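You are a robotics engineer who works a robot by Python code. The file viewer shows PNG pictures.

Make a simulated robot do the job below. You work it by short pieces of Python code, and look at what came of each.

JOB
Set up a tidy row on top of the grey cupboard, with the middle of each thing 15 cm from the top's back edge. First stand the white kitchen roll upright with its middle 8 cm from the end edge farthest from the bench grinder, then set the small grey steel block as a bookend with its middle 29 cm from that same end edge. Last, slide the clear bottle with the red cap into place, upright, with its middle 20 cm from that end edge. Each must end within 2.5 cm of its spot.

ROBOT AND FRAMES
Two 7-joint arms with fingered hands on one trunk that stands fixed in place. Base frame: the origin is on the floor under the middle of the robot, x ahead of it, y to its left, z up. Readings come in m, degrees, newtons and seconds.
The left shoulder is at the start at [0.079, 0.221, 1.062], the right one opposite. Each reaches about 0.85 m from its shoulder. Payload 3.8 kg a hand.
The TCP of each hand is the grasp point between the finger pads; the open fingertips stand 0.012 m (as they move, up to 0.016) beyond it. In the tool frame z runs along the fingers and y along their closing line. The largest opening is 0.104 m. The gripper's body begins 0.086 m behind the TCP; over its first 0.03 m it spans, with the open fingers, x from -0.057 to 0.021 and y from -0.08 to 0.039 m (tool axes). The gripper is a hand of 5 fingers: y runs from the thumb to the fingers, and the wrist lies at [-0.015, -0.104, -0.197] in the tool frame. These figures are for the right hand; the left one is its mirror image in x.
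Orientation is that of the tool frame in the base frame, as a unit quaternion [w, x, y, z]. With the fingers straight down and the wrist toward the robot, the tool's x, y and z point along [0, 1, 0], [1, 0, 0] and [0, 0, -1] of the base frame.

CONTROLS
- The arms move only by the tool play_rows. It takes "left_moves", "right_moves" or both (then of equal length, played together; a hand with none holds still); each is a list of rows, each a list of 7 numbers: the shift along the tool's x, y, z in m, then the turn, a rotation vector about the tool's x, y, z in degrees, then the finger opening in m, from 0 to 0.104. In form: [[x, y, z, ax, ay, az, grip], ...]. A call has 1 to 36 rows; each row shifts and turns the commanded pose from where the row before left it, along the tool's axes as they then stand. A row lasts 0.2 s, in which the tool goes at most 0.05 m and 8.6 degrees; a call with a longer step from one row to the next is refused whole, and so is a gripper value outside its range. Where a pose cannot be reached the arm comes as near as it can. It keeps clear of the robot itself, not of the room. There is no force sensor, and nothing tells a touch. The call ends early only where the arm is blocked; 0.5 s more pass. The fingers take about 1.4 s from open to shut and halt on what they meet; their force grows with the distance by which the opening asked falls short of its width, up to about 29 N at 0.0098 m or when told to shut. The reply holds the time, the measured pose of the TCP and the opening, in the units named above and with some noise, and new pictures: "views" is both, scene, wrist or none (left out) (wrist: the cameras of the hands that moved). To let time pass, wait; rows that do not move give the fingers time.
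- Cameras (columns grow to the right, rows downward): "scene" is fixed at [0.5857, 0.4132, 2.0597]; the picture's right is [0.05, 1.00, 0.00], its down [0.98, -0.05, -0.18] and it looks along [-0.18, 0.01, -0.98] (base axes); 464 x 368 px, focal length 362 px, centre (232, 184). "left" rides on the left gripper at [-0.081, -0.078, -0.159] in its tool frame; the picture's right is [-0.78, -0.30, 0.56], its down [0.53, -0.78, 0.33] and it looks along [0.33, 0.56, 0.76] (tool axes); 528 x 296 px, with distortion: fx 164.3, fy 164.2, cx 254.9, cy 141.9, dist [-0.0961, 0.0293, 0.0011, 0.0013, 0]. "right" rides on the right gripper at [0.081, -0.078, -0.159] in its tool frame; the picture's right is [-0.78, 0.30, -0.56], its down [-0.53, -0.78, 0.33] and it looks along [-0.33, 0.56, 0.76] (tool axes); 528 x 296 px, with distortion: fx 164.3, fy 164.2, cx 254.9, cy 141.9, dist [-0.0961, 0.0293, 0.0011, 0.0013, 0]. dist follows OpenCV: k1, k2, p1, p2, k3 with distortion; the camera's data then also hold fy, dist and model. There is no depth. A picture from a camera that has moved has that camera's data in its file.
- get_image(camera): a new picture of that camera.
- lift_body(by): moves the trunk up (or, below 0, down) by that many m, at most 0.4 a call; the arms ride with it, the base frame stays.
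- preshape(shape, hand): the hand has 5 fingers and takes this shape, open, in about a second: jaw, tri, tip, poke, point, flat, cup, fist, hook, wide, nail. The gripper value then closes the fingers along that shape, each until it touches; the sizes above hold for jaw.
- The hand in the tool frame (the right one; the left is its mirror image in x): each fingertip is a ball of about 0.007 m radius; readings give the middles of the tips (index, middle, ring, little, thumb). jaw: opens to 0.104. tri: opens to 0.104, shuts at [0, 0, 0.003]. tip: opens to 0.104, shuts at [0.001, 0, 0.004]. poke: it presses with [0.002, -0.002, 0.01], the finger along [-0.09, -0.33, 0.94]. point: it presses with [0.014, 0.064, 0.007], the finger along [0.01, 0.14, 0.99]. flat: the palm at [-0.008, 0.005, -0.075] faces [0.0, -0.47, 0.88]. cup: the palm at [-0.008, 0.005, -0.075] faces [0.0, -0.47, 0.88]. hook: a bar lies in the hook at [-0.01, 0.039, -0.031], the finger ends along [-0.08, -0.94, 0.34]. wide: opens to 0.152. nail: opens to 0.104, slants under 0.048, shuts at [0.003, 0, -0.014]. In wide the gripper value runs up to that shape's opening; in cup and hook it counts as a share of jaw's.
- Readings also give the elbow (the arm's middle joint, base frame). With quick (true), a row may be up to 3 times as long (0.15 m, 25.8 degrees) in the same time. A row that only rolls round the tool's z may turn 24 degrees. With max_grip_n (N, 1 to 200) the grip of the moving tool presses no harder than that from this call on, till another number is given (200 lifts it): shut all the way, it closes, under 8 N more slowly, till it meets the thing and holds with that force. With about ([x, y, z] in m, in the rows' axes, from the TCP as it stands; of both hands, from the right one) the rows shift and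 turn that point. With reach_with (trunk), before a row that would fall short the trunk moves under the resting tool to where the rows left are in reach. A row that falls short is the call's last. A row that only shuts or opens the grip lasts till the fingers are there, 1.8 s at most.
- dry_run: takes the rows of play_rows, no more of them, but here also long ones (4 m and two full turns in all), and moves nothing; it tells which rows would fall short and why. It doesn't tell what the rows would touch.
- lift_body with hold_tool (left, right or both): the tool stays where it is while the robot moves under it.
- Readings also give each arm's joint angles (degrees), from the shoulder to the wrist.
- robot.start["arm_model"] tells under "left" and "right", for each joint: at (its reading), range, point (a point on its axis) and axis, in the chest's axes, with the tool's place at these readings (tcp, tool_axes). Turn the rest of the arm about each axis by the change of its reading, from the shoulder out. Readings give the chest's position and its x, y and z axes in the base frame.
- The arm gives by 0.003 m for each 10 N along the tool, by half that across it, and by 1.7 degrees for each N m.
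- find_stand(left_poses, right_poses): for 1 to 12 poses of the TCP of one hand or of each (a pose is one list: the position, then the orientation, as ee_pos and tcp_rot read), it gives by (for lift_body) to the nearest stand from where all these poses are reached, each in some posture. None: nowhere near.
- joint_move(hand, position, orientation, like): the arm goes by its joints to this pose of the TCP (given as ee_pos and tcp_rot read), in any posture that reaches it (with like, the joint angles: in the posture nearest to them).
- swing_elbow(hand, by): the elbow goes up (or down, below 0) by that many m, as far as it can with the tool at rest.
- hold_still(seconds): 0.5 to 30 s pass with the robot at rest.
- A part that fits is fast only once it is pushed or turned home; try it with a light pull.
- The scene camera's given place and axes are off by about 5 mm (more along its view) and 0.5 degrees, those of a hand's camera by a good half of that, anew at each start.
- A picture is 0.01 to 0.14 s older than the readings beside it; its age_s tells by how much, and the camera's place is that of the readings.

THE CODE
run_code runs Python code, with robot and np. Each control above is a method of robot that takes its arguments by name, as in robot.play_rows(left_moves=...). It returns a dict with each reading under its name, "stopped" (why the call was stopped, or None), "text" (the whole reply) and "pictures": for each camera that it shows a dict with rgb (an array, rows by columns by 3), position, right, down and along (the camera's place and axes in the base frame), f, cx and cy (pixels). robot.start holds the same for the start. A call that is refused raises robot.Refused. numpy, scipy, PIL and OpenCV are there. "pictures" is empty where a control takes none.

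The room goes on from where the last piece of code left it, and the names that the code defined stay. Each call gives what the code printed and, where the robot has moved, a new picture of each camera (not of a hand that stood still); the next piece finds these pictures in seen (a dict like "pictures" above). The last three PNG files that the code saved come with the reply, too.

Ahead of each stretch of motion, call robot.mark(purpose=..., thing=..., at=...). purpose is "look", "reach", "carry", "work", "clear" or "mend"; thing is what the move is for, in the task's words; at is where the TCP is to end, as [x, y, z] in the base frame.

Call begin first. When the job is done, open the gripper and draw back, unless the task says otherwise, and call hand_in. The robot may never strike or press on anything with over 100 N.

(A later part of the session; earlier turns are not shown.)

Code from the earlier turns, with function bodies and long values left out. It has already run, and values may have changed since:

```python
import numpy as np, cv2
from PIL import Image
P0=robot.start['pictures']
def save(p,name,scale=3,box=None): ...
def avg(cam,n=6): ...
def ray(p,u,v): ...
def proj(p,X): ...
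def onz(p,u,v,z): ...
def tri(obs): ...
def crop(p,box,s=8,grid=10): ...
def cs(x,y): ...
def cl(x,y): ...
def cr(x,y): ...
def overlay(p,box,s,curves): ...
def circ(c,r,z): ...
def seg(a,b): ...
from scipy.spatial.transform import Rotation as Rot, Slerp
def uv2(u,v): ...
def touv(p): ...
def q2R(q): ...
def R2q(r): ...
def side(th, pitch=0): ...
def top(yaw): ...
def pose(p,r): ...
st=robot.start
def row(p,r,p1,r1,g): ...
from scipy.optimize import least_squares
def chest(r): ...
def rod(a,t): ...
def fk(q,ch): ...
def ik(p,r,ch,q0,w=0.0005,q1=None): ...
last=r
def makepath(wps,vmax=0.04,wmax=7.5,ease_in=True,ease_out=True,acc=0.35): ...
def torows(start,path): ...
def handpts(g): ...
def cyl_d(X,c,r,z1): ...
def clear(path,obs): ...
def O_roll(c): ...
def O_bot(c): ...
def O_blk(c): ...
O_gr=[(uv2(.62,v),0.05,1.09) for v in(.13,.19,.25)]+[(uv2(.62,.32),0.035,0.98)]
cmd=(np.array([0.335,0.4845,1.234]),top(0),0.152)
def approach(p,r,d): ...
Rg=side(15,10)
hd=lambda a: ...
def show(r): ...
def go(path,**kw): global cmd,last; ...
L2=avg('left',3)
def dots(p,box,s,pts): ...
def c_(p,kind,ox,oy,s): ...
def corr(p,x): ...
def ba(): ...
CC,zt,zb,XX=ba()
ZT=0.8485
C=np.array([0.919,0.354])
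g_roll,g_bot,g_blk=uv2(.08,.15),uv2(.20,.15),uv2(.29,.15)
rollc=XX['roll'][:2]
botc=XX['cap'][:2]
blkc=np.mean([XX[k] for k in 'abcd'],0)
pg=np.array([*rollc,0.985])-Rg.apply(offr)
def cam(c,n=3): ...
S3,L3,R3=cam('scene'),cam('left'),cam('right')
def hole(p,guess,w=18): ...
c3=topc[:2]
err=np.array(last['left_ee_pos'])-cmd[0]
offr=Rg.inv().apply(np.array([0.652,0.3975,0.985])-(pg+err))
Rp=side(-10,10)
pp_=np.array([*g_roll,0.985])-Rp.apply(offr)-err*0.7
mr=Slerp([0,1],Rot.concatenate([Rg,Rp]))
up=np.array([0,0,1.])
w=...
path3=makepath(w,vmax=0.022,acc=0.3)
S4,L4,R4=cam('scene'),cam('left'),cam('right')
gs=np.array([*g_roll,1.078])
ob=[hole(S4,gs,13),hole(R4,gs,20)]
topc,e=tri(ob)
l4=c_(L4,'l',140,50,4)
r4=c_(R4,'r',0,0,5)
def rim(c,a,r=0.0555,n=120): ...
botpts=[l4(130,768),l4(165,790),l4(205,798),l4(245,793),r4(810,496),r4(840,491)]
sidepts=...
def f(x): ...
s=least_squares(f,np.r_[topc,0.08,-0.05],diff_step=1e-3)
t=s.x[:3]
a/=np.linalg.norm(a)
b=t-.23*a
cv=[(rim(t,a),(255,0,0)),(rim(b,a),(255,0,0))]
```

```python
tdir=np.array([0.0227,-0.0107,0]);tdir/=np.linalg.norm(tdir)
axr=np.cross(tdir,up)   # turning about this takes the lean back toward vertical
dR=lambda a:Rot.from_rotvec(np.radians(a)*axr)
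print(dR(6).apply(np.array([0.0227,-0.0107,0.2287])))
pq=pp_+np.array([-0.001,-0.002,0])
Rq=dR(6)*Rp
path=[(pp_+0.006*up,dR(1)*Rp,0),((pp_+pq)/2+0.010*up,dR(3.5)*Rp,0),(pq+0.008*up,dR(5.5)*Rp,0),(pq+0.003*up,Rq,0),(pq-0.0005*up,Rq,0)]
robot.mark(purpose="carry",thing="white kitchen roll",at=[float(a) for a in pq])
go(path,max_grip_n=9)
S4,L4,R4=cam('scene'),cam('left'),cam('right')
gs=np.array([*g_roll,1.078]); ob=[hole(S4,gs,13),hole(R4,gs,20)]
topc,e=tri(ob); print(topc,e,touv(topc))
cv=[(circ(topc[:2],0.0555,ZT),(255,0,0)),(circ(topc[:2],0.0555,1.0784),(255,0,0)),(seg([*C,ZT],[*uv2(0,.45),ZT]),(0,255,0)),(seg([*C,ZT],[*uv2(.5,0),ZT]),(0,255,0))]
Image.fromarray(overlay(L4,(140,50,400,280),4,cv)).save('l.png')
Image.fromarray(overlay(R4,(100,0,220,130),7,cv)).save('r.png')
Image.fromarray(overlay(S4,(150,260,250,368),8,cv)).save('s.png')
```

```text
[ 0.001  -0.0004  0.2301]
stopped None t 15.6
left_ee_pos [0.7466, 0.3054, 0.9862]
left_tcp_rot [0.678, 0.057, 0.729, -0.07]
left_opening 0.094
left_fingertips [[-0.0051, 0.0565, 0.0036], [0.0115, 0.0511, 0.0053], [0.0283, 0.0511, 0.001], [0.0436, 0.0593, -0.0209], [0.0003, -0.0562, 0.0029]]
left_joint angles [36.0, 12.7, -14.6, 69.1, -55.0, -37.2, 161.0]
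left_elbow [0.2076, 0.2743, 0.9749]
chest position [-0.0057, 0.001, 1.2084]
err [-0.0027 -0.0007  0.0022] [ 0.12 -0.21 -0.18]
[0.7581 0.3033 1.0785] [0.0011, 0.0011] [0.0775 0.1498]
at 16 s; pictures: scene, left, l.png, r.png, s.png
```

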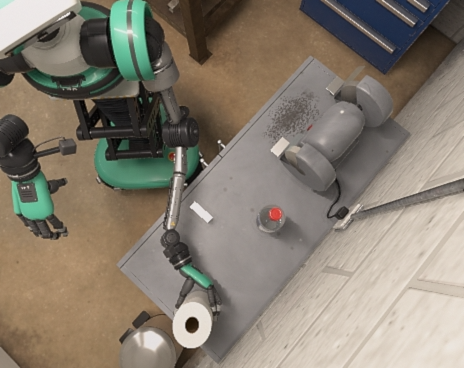

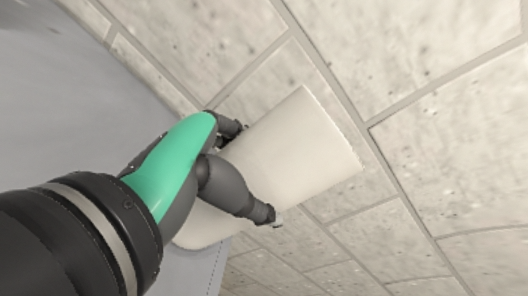

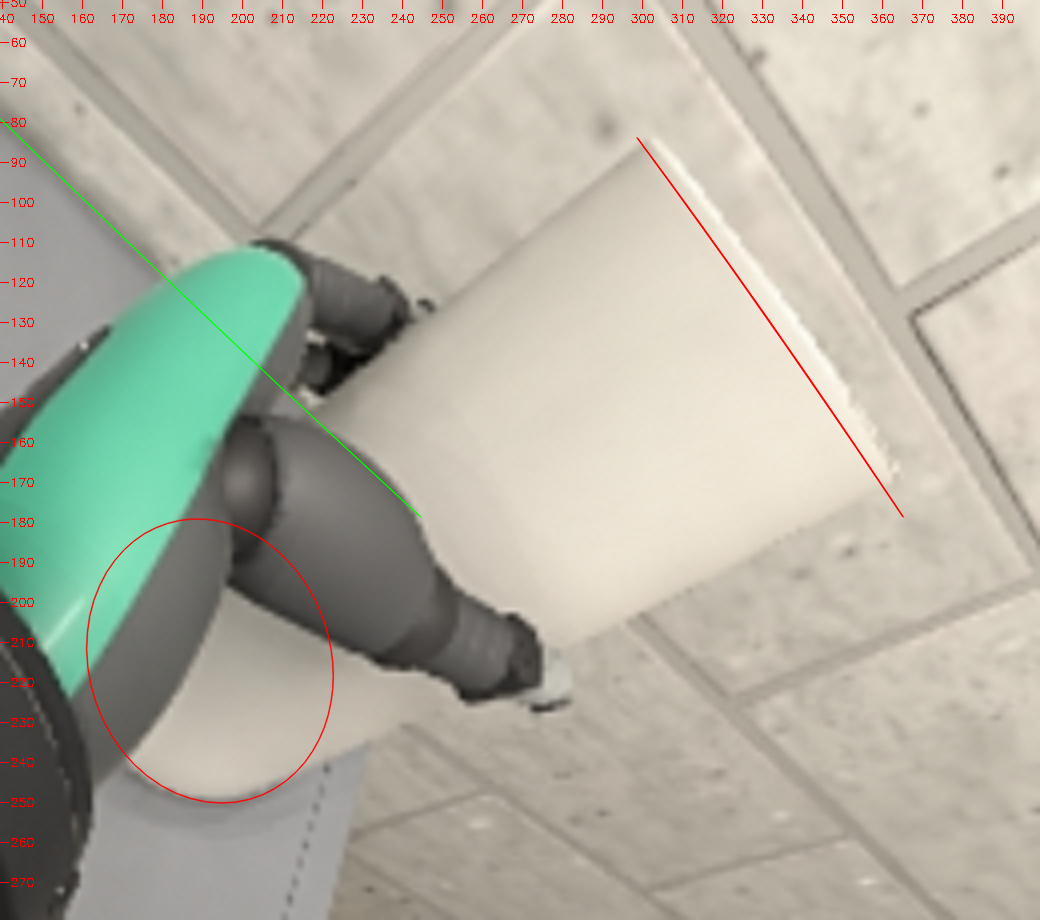

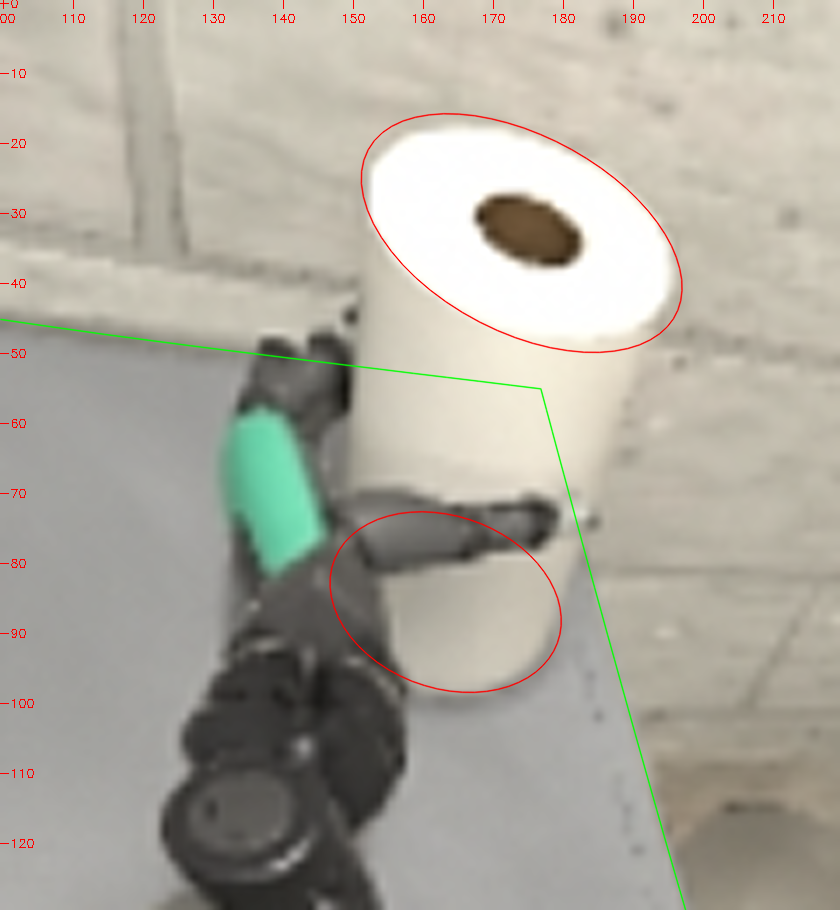

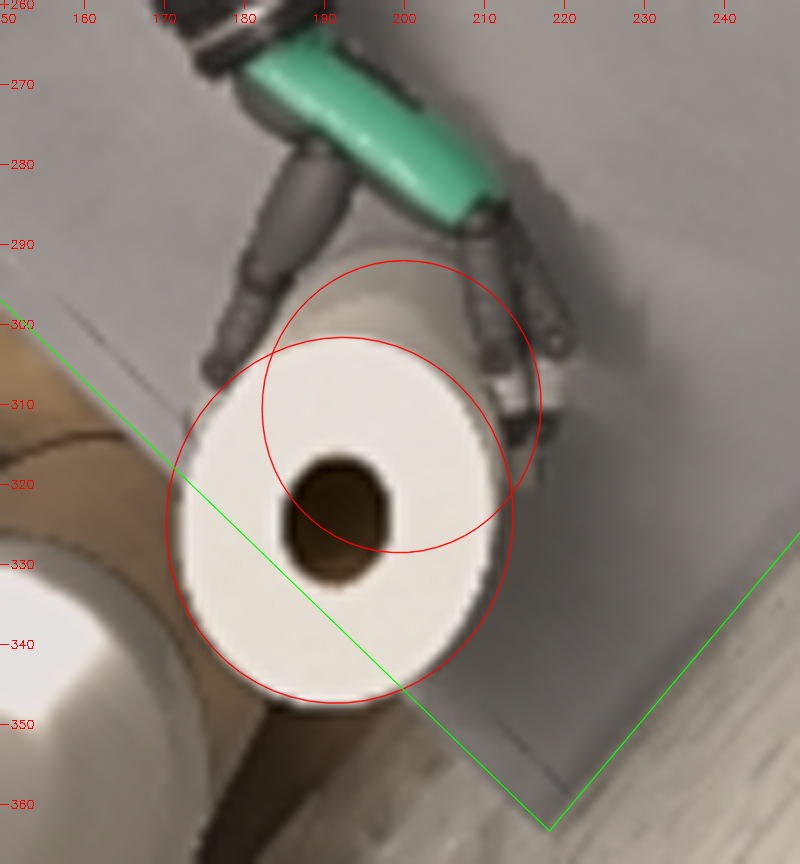

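```python
rollf=topc[:2].copy()
obs={'roll':O_roll(rollf),'bottle':O_bot(botc),'block':O_blk(blkc),'grinder':O_gr}
Rb=top(45.2)
offb=np.array([0.0025,0,0])
pb=np.array([*blkc[:2],ZT+0.017])-Rb.apply(offb)
preb=pb+0.055*up
p_=cmd[0].copy()
rel=[(p_,Rq,0.12),(p_,Rq,0.15)]
back=approach(p_,Rq,0.07)+0.004*up
mb=Slerp([0,1],Rot.concatenate([Rq,Rb]))
w=[(p_,Rq,0.15),(back,mb(0.03),0.15),(np.array([0.56,0.325,0.975]),mb(0.45),0.13),(preb+np.array([0.012,0,0.018]),mb(0.93),0.112),(preb,Rb,0.11)]
path4=makepath(w,wmax=8)
print(len(path4),clear(path4,obs))
print(robot.dry_run(left_moves=torows(cmd,path4+[(pb,Rb,.11),(np.array([*g_blk,pb[2]]),Rb,.11)]))['text'])
ch=chest(last); q=np.array(last['left_joint angles'])
for p,r_,g in path4:
    q,e=ik(p,r_,ch,q); print(p.round(3),np.round(q).astype(int),round(e,2),fk(q,ch)[2][3].round(2),fk(q,ch)[2][5].round(2))
robot.mark(purpose="clear",thing="white kitchen roll",at=[float(a) for a in back])
go([(p_,Rq,0.15)])
```

```text
16 {'roll': (0.023, 0), 'bottle': (0.077, 9), 'block': (0.044, 15), 'grinder': (0.199, 10), 'top': (0.062, 15)}
every row is in reach
left fingertips at the last pose, as now bent (base frame): [[0.65, 0.488, 0.862], [0.635, 0.496, 0.861], [0.623, 0.508, 0.865], [0.618, 0.525, 0.887], [0.567, 0.413, 0.863]]
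[0.736 0.309 0.986] [ 34  14 -14  72 -53 -38 159] 0.0 [0.2  0.28 0.97] [0.52 0.24 0.99]
[0.711 0.314 0.99 ] [ 28  16 -14  81 -48 -40 154] 0.0 [0.17 0.3  0.96] [0.5  0.25 1.  ]
[0.673 0.319 0.993] [ 21  21 -13  93 -41 -44 148] 0.0 [0.14 0.32 0.95] [0.46 0.25 1.  ]
[0.639 0.322 0.991] [ 16  27 -13 103 -31 -50 139] 0.0 [0.11 0.35 0.95] [0.42 0.26 1.02]
[0.616 0.323 0.987] [ 13  33 -13 109 -22 -55 131] 0.0 [0.1  0.38 0.96] [0.4  0.27 1.04]
[0.597 0.324 0.984] [ 12  38 -13 113 -14 -60 124] 0.0 [0.09 0.4  0.98] [0.39 0.28 1.05]
[0.58  0.325 0.98 ] [ 11  43 -13 117  -6 -64 118] 0.0 [0.09 0.42 0.99] [0.38 0.28 1.07]
[0.561 0.325 0.975] [ 11  47 -13 120   0 -69 112] 0.0 [0.09 0.43 1.01] [0.37 0.29 1.09]
[0.542 0.325 0.971] [ 11  50 -12 123   6 -74 107] 0.0 [0.08 0.44 1.02] [0.36 0.29 1.1 ]
[0.523 0.324 0.966] [ 12  53 -13 124  11 -79 102] 0.0 [0.09 0.45 1.03] [0.36 0.28 1.11]
[0.506 0.322 0.961] [ 14  55 -14 126  16 -84  97] 0.0 [0.09 0.46 1.04] [0.36 0.28 1.12]
[0.489 0.321 0.955] [ 16  56 -16 126  19 -89  92] 0.0 [0.1  0.46 1.04] [0.36 0.28 1.13]
[0.474 0.32  0.947] [ 19  56 -19 126  22 -94  87] 0.0 [0.1  0.46 1.05] [0.36 0.27 1.13]
[0.461 0.32  0.938] [ 21  56 -21 126  23 -98  83] 0.0 [0.11 0.46 1.05] [0.36 0.26 1.13]
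[0.452 0.32  0.927] [  22   56  -24  125   23 -100   81] 0.0 [0.11 0.46 1.05] [0.36 0.26 1.12]
[0.449 0.32  0.921] [  22   56  -25  124   23 -101   80] 0.0 [0.11 0.46 1.05] [0.36 0.26 1.12]
stopped None t 17.4
left_ee_pos [0.7473, 0.3048, 0.9827]
left_tcp_rot [0.677, 0.055, 0.73, -0.071]
left_opening 0.1494
left_fingertips [[-0.0058, 0.0819, -0.0136], [0.0111, 0.082, -0.0123], [0.028, 0.0825, -0.0162], [0.0455, 0.0759, -0.0358], [0.0001, -0.0834, -0.0137]]
left_joint angles [36.0, 12.6, -14.6, 68.7, -55.2, -37.1, 161.4]
left_elbow [0.2076, 0.2743, 0.9749]
chest position [-0.0068, 0.0006, 1.2079]
err [-0.002  -0.0013 -0.0013] [-0.11 -0.03 -0.09]
at 17 s; pictures: scene, left
```

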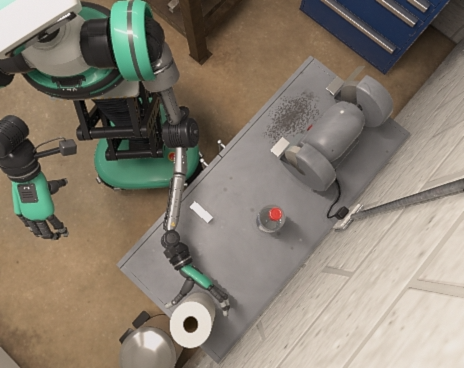

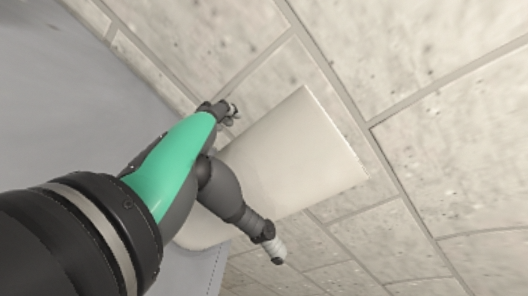

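```python
cmd=(cmd[0]+np.array([-0.002,-0.0015,-0.0005]),cmd[1],cmd[2])
w[0]=cmd
path4=makepath(w,wmax=8)
robot.mark(purpose="reach",thing="small grey steel block",at=[float(a) for a in pb])
go(path4)
S5,L5,R5=cam('scene'),cam('left'),cam('right')
gs=np.array([*g_roll,1.078]); ob=[hole(S5,gs,13),hole(R5,gs,20)]
topc,e=tri(ob); print('roll',topc,e,touv(topc)); rollf=topc[:2].copy()
def boxcv(cs4,z0,z1):
    P=[np.array([*c[:2],z1]) for c in cs4]; Q=[np.array([*c[:2],z0]) for c in cs4]
    return [(np.array(P+P[:1]),(255,0,0)),(np.array(Q+Q[:1]),(0,200,0))]
cv=boxcv([XX[k] for k in 'abcd'],ZT,0.8716)
print(proj(L5,blkc),proj(R5,blkc),proj(S5,blkc))
Image.fromarray(overlay(L5,(180,90,360,260),6,cv)).save('l.png')
Image.fromarray(overlay(R5,(20,90,150,200),7,cv)).save('r.png')
```

```text
stopped None t 21.1
left_ee_pos [0.4487, 0.3214, 0.9211]
left_tcp_rot [0.002, 0.381, 0.924, 0.001]
left_opening 0.112
left_fingertips [[-0.0062, 0.0623, 0.0012], [0.011, 0.0629, 0.002], [0.0269, 0.0629, -0.0021], [0.0443, 0.0598, -0.0211], [0.0003, -0.0613, 0.0003]]
left_joint angles [21.4, 55.0, -23.3, 124.5, 22.0, -101.1, 78.5]
left_elbow [0.1101, 0.4532, 1.0428]
chest position [-0.0069, 0.0006, 1.2079]
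err [0.0001 0.0016 0.0006] [ 0.02 -0.26 -0.02]
roll [0.7573 0.299  1.0775] [0.0004, 0.0004] [0.075  0.1534]
[[273.4872 179.4779]] [[ 83.6335 149.1151]] [[200.6919 211.6492]]
at 21 s; pictures: scene, left, l.png, r.png
```

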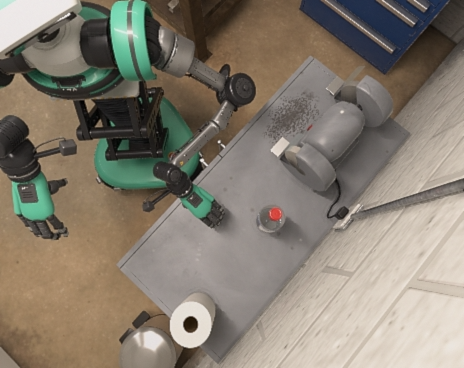

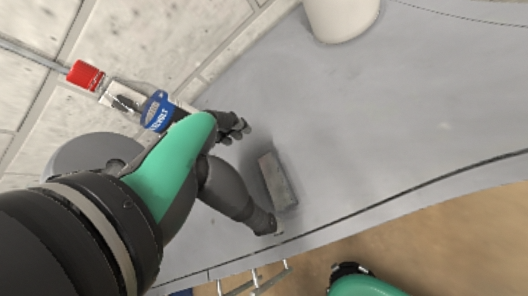

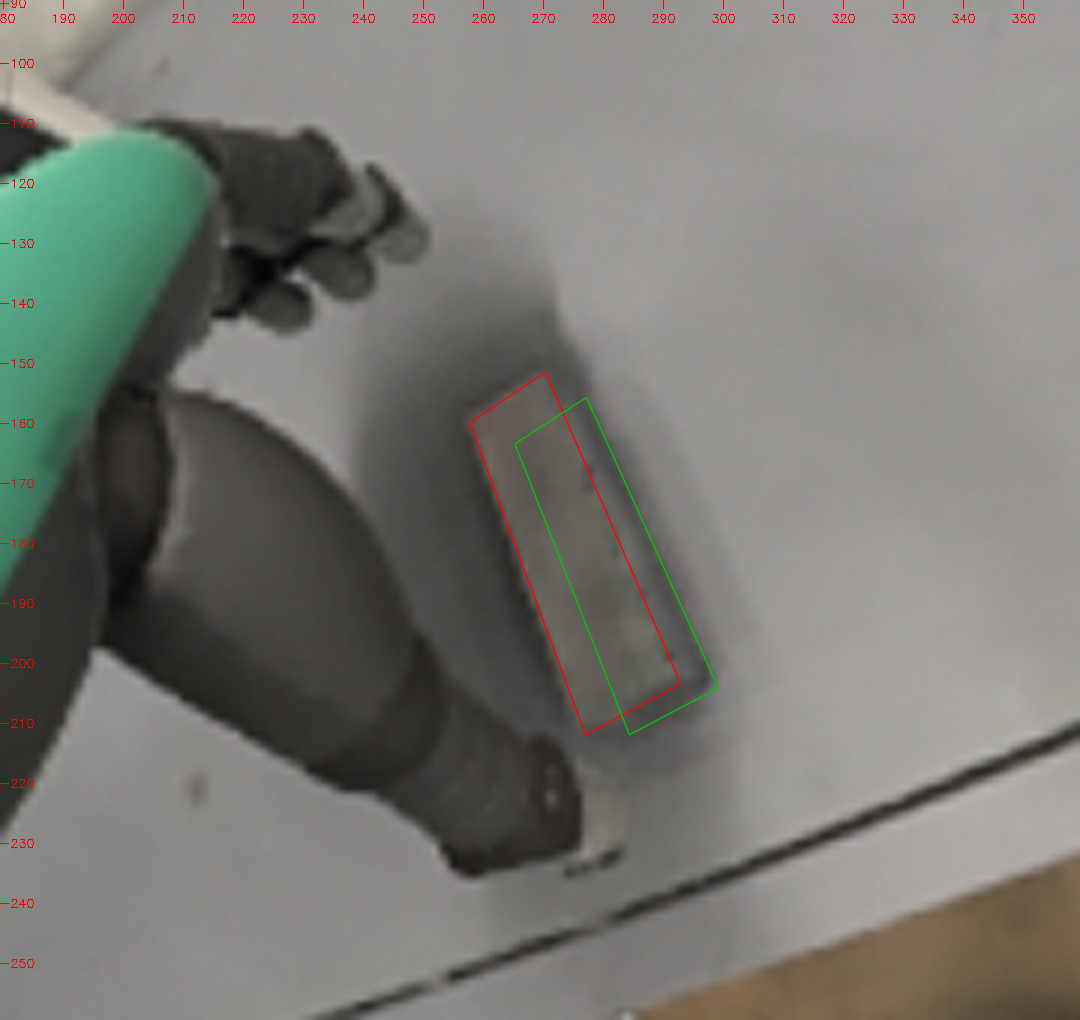

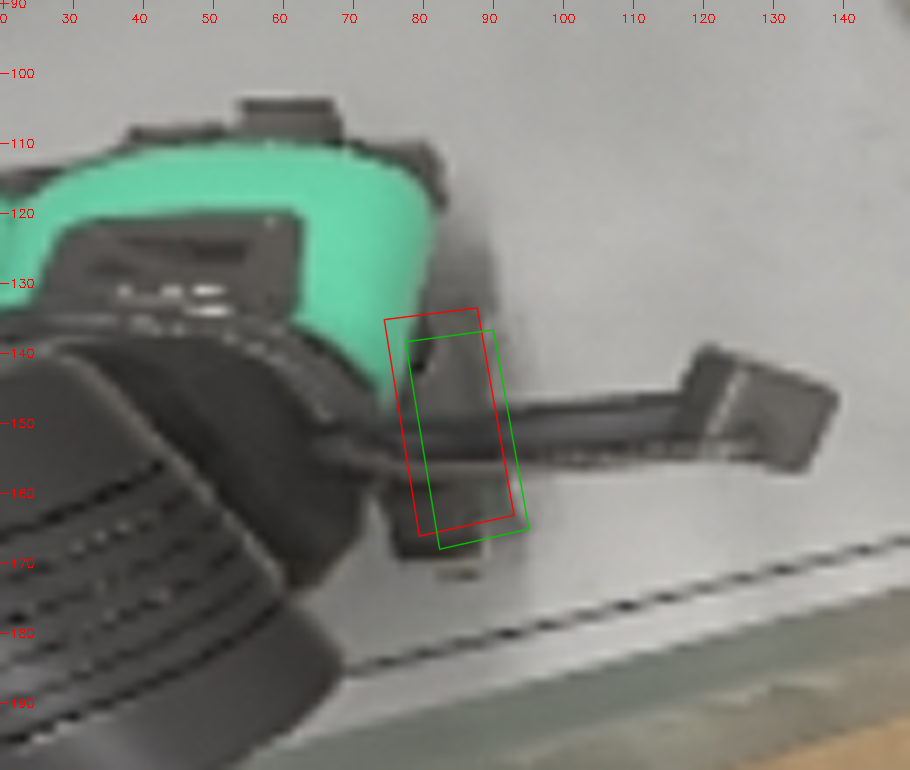

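```python
pb=np.array([*blkc[:2],ZT+0.016])-Rb.apply(offb)+np.array([0,-0.001,0])
path5=makepath([cmd,(pb,Rb,0.104)],vmax=0.02)
path5.append((pb,Rb,0.066))
robot.mark(purpose="reach",thing="small grey steel block",at=[float(a) for a in pb])
go(path5,max_grip_n=25)
L6=cam('left')
Image.fromarray(overlay(L6,(180,90,360,260),6,cv)).save('l.png')
```

```text
stopped None t 24.1
left_ee_pos [0.4491, 0.3178, 0.8654]
left_tcp_rot [0.001, 0.381, 0.924, 0.001]
left_opening 0.0758
left_fingertips [[-0.006, 0.0455, 0.0041], [0.0102, 0.0463, 0.0038], [0.0264, 0.0396, -0.0002], [0.0419, 0.0423, -0.0121], [0.0007, -0.0437, 0.0026]]
left_joint angles [17.5, 53.8, -27.6, 120.3, 16.8, -94.0, 81.5]
left_elbow [0.0999, 0.4461, 1.0331]
chest position [-0.0064, -0.0003, 1.2077]
err [ 0.0005 -0.001   0.0009] [ 0.06 -0.15 -0.02]
at 24 s; pictures: scene, left, l.png
```

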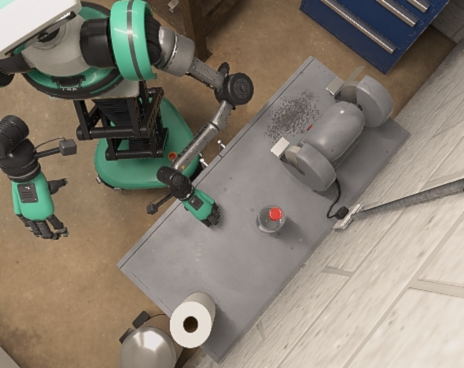

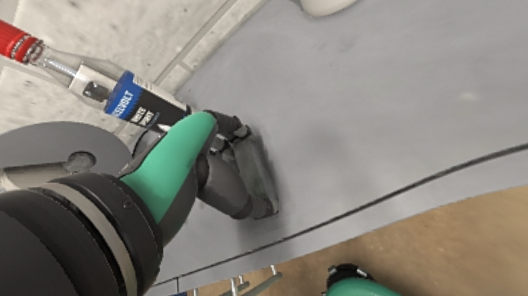

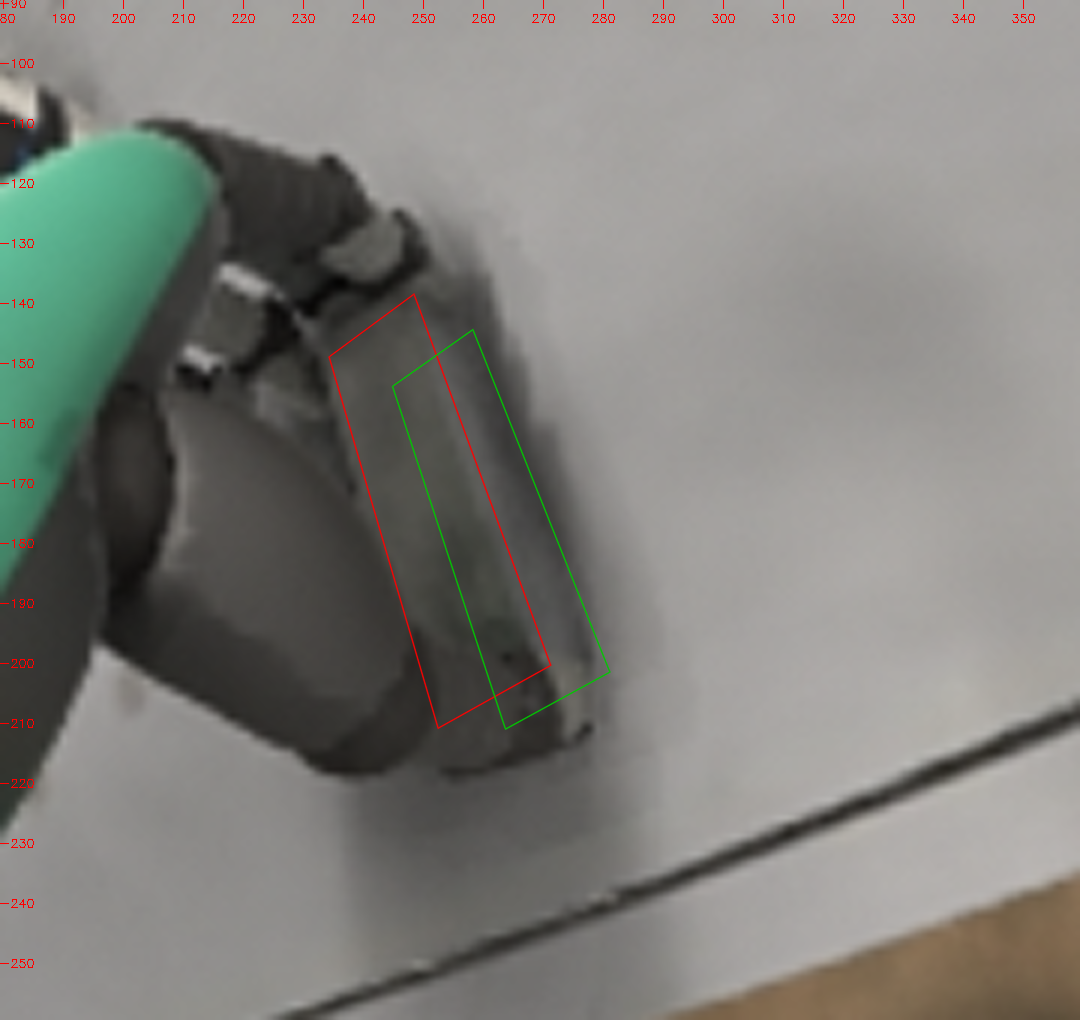

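```python
Rb2=top(44.9)
pb2=np.array([*g_blk,pb[2]])-Rb2.apply(offb)
w=[(pb,Rb,.066),(pb+0.03*(pb2-pb)+0.02*up,Rb,.066),((pb+pb2)/2+0.035*up,Rb,.066),(pb2-0.03*(pb2-pb)+0.018*up,Rb2,.066),(pb2+0.004*up,Rb2,.066)]
path6=makepath(w,vmax=0.028,acc=0.3)+[(pb2,Rb2,.066)]
obs={'roll':O_roll(rollf),'bottle':O_bot(botc),'grinder':O_gr}
print(len(path6),clear(path6,obs))
robot.mark(purpose="carry",thing="small grey steel block",at=[float(a) for a in pb2])
go(path6)
L7,R7,S7=cam('left'),cam('right'),cam('scene')
dlt=np.array([*g_blk,0])-np.array([*blkc[:2],0])
cv=boxcv([XX[k]+dlt for k in 'abcd'],ZT,0.8716)
Image.fromarray(overlay(L7,(180,90,360,260),6,cv)).save('l.png')
Image.fromarray(overlay(R7,(0,20,150,150),7,cv)).save('r.png')
```

```text
13 {'roll': (0.065, 11), 'bottle': (0.043, 6), 'grinder': (0.202, 3), 'top': (0.004, 12)}
stopped None t 27.2
left_ee_pos [0.6107, 0.4506, 0.8706]
left_tcp_rot [0.001, 0.382, 0.924, 0.002]
left_opening 0.0749
left_fingertips [[-0.006, 0.0455, 0.0041], [0.0102, 0.0463, 0.0038], [0.0264, 0.0396, -0.0002], [0.0419, 0.0423, -0.0121], [0.0011, -0.043, 0.0034]]
left_joint angles [44.1, 42.1, -28.1, 71.8, 19.8, -74.0, 54.7]
left_elbow [0.1955, 0.4074, 1.049]
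chest position [-0.0071, -0.002, 1.2096]
err [ 0.0008 -0.0015  0.0061] [ 0.17 -0.19  0.18]
at 27 s; pictures: scene, left, l.png, r.png
```

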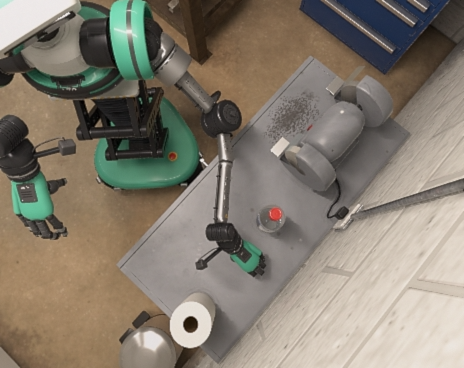

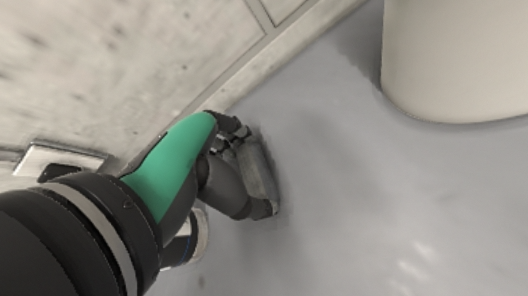

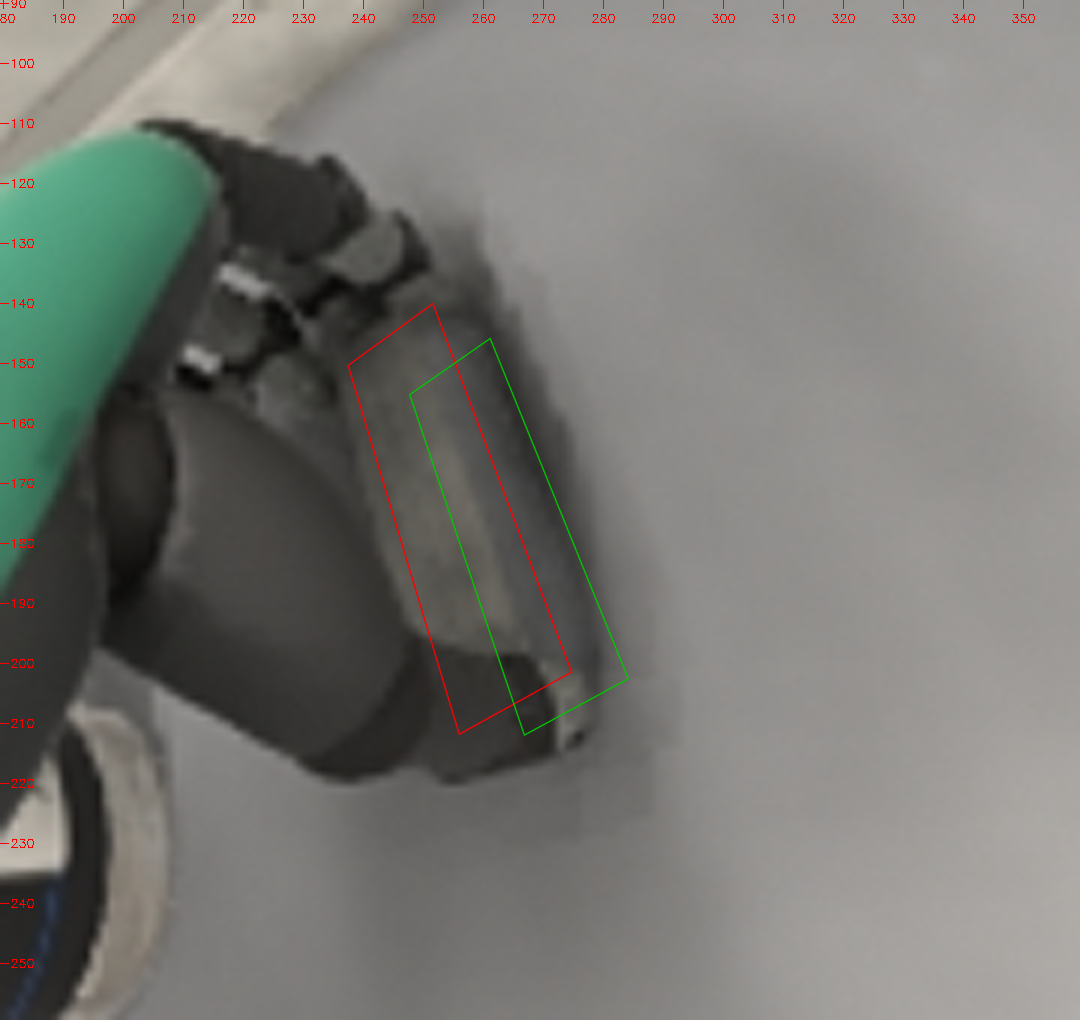

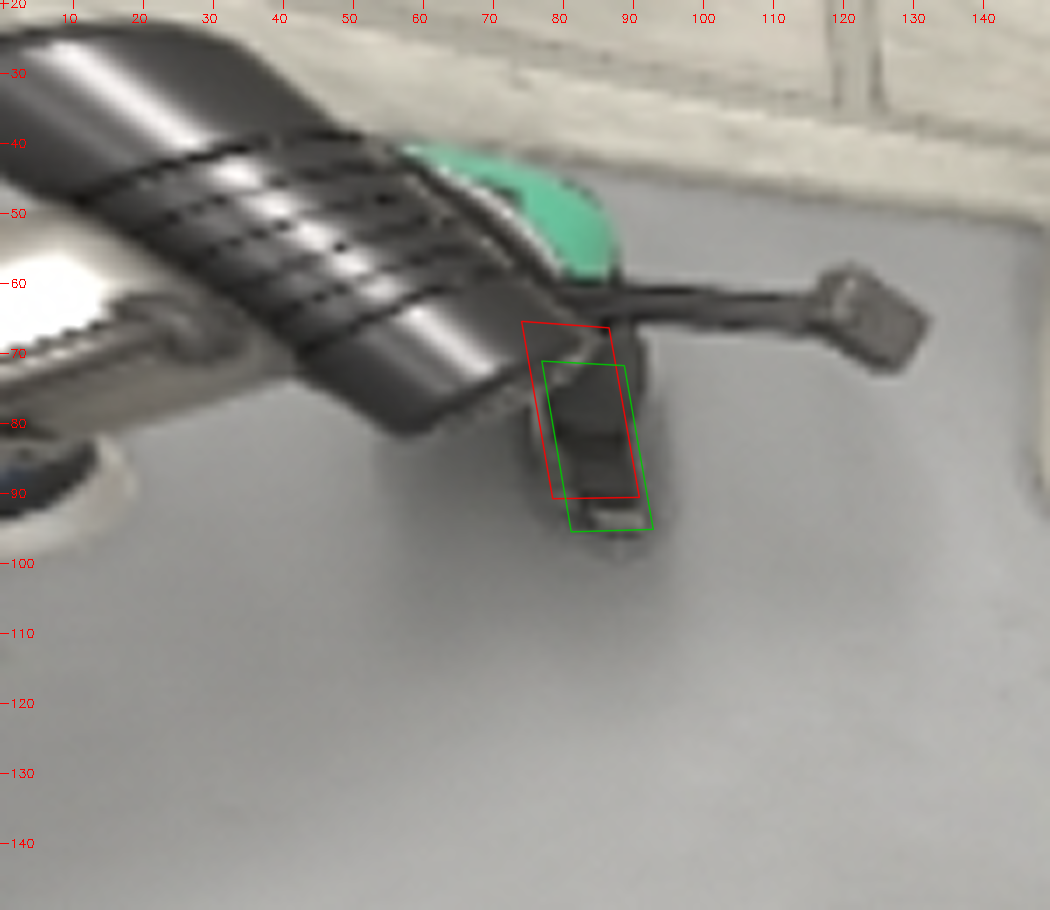

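```python
def tcp_now(n=6):
    ps=[]
    for i in range(n):
        p=robot.get_image(camera='left')['pictures']['left']
        M=np.stack([p['right'],p['down'],p['along']],1)
        ps.append(p['position']+M@camoff)
    return np.mean(ps,0),np.std(ps,0)
p=P0['left'];M=np.stack([p['right'],p['down'],p['along']],1)
camoff=M.T@(np.array(st['left_ee_pos'])-p['position'])
print(camoff,tcp_now(),cmd[0])
a_=crop(L6,(220,110,310,240),6);b_=crop(L7,(220,110,310,240),6)
im=np.clip(np.hstack([a_,b_]).astype(float)*1.6,0,255).astype(np.uint8)
Image.fromarray(im).save('l.png')
Image.fromarray(crop(S7,(200,200,300,300),8)).save('s.png')
```

```text
[0.0029 0.0337 0.1919] (array([0.6128, 0.4528, 0.871 ]), array([0., 0., 0.])) [0.6099 0.4521 0.8645]
at 27 s; pictures: l.png, s.png
```

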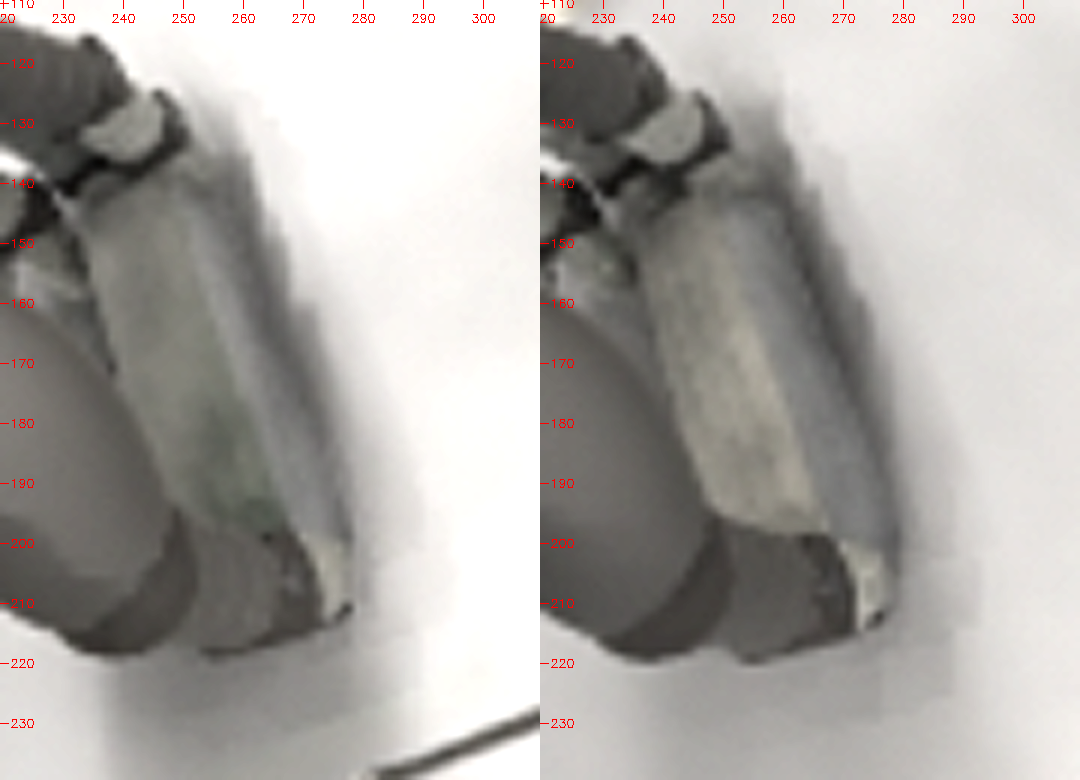

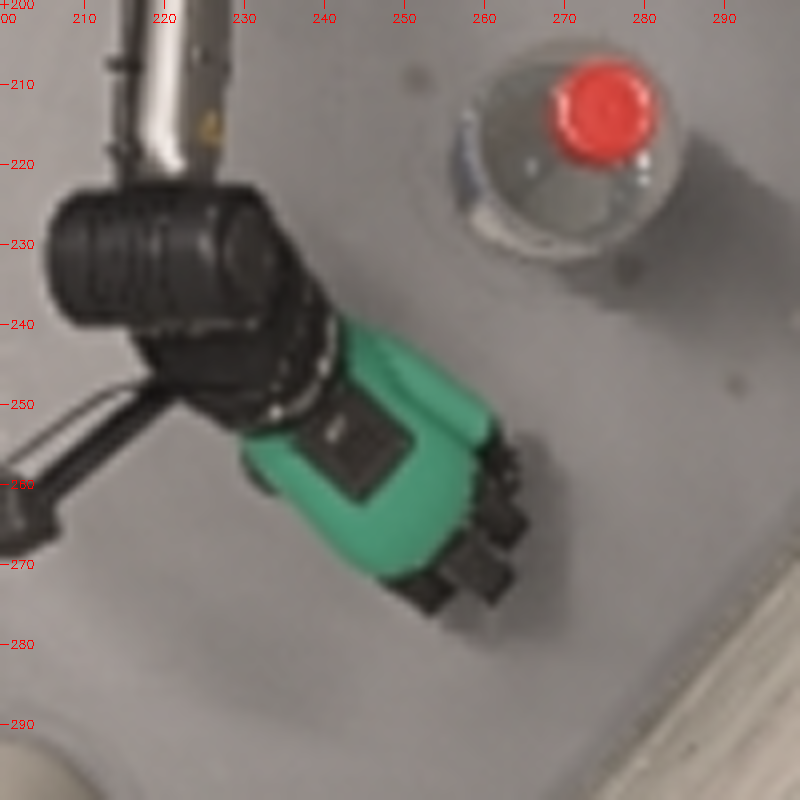

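```python
L2c=corr(L2,CC['l'])
cvb=[(circ(botc,0.040,ZT+h),(0,255,0)) for h in (0.0,0.02,0.08,0.14)]+[(circ(botc,0.016,1.094),(0,255,0))]
def uvz(u,v,z): return np.array([*uv2(u,v),z])
Image.fromarray(overlay(L3,(60,0,260,150),6,cvb)).save('l.png')
Image.fromarray(overlay(L2c,(100,0,280,160),6,cvb)).save('r.png')
gr=[(seg(uvz(u,0,z),uvz(u,.45,z)),col) for u in (0.55,) for z,col in ((ZT,(255,0,0)),(0.95,(0,255,0)),(1.05,(0,0,255)))]
Image.fromarray(overlay(S4,(240,110,380,250),7,cvb+gr)).save('s.png')
```

```text
at 27 s; pictures: l.png, r.png, s.png
```

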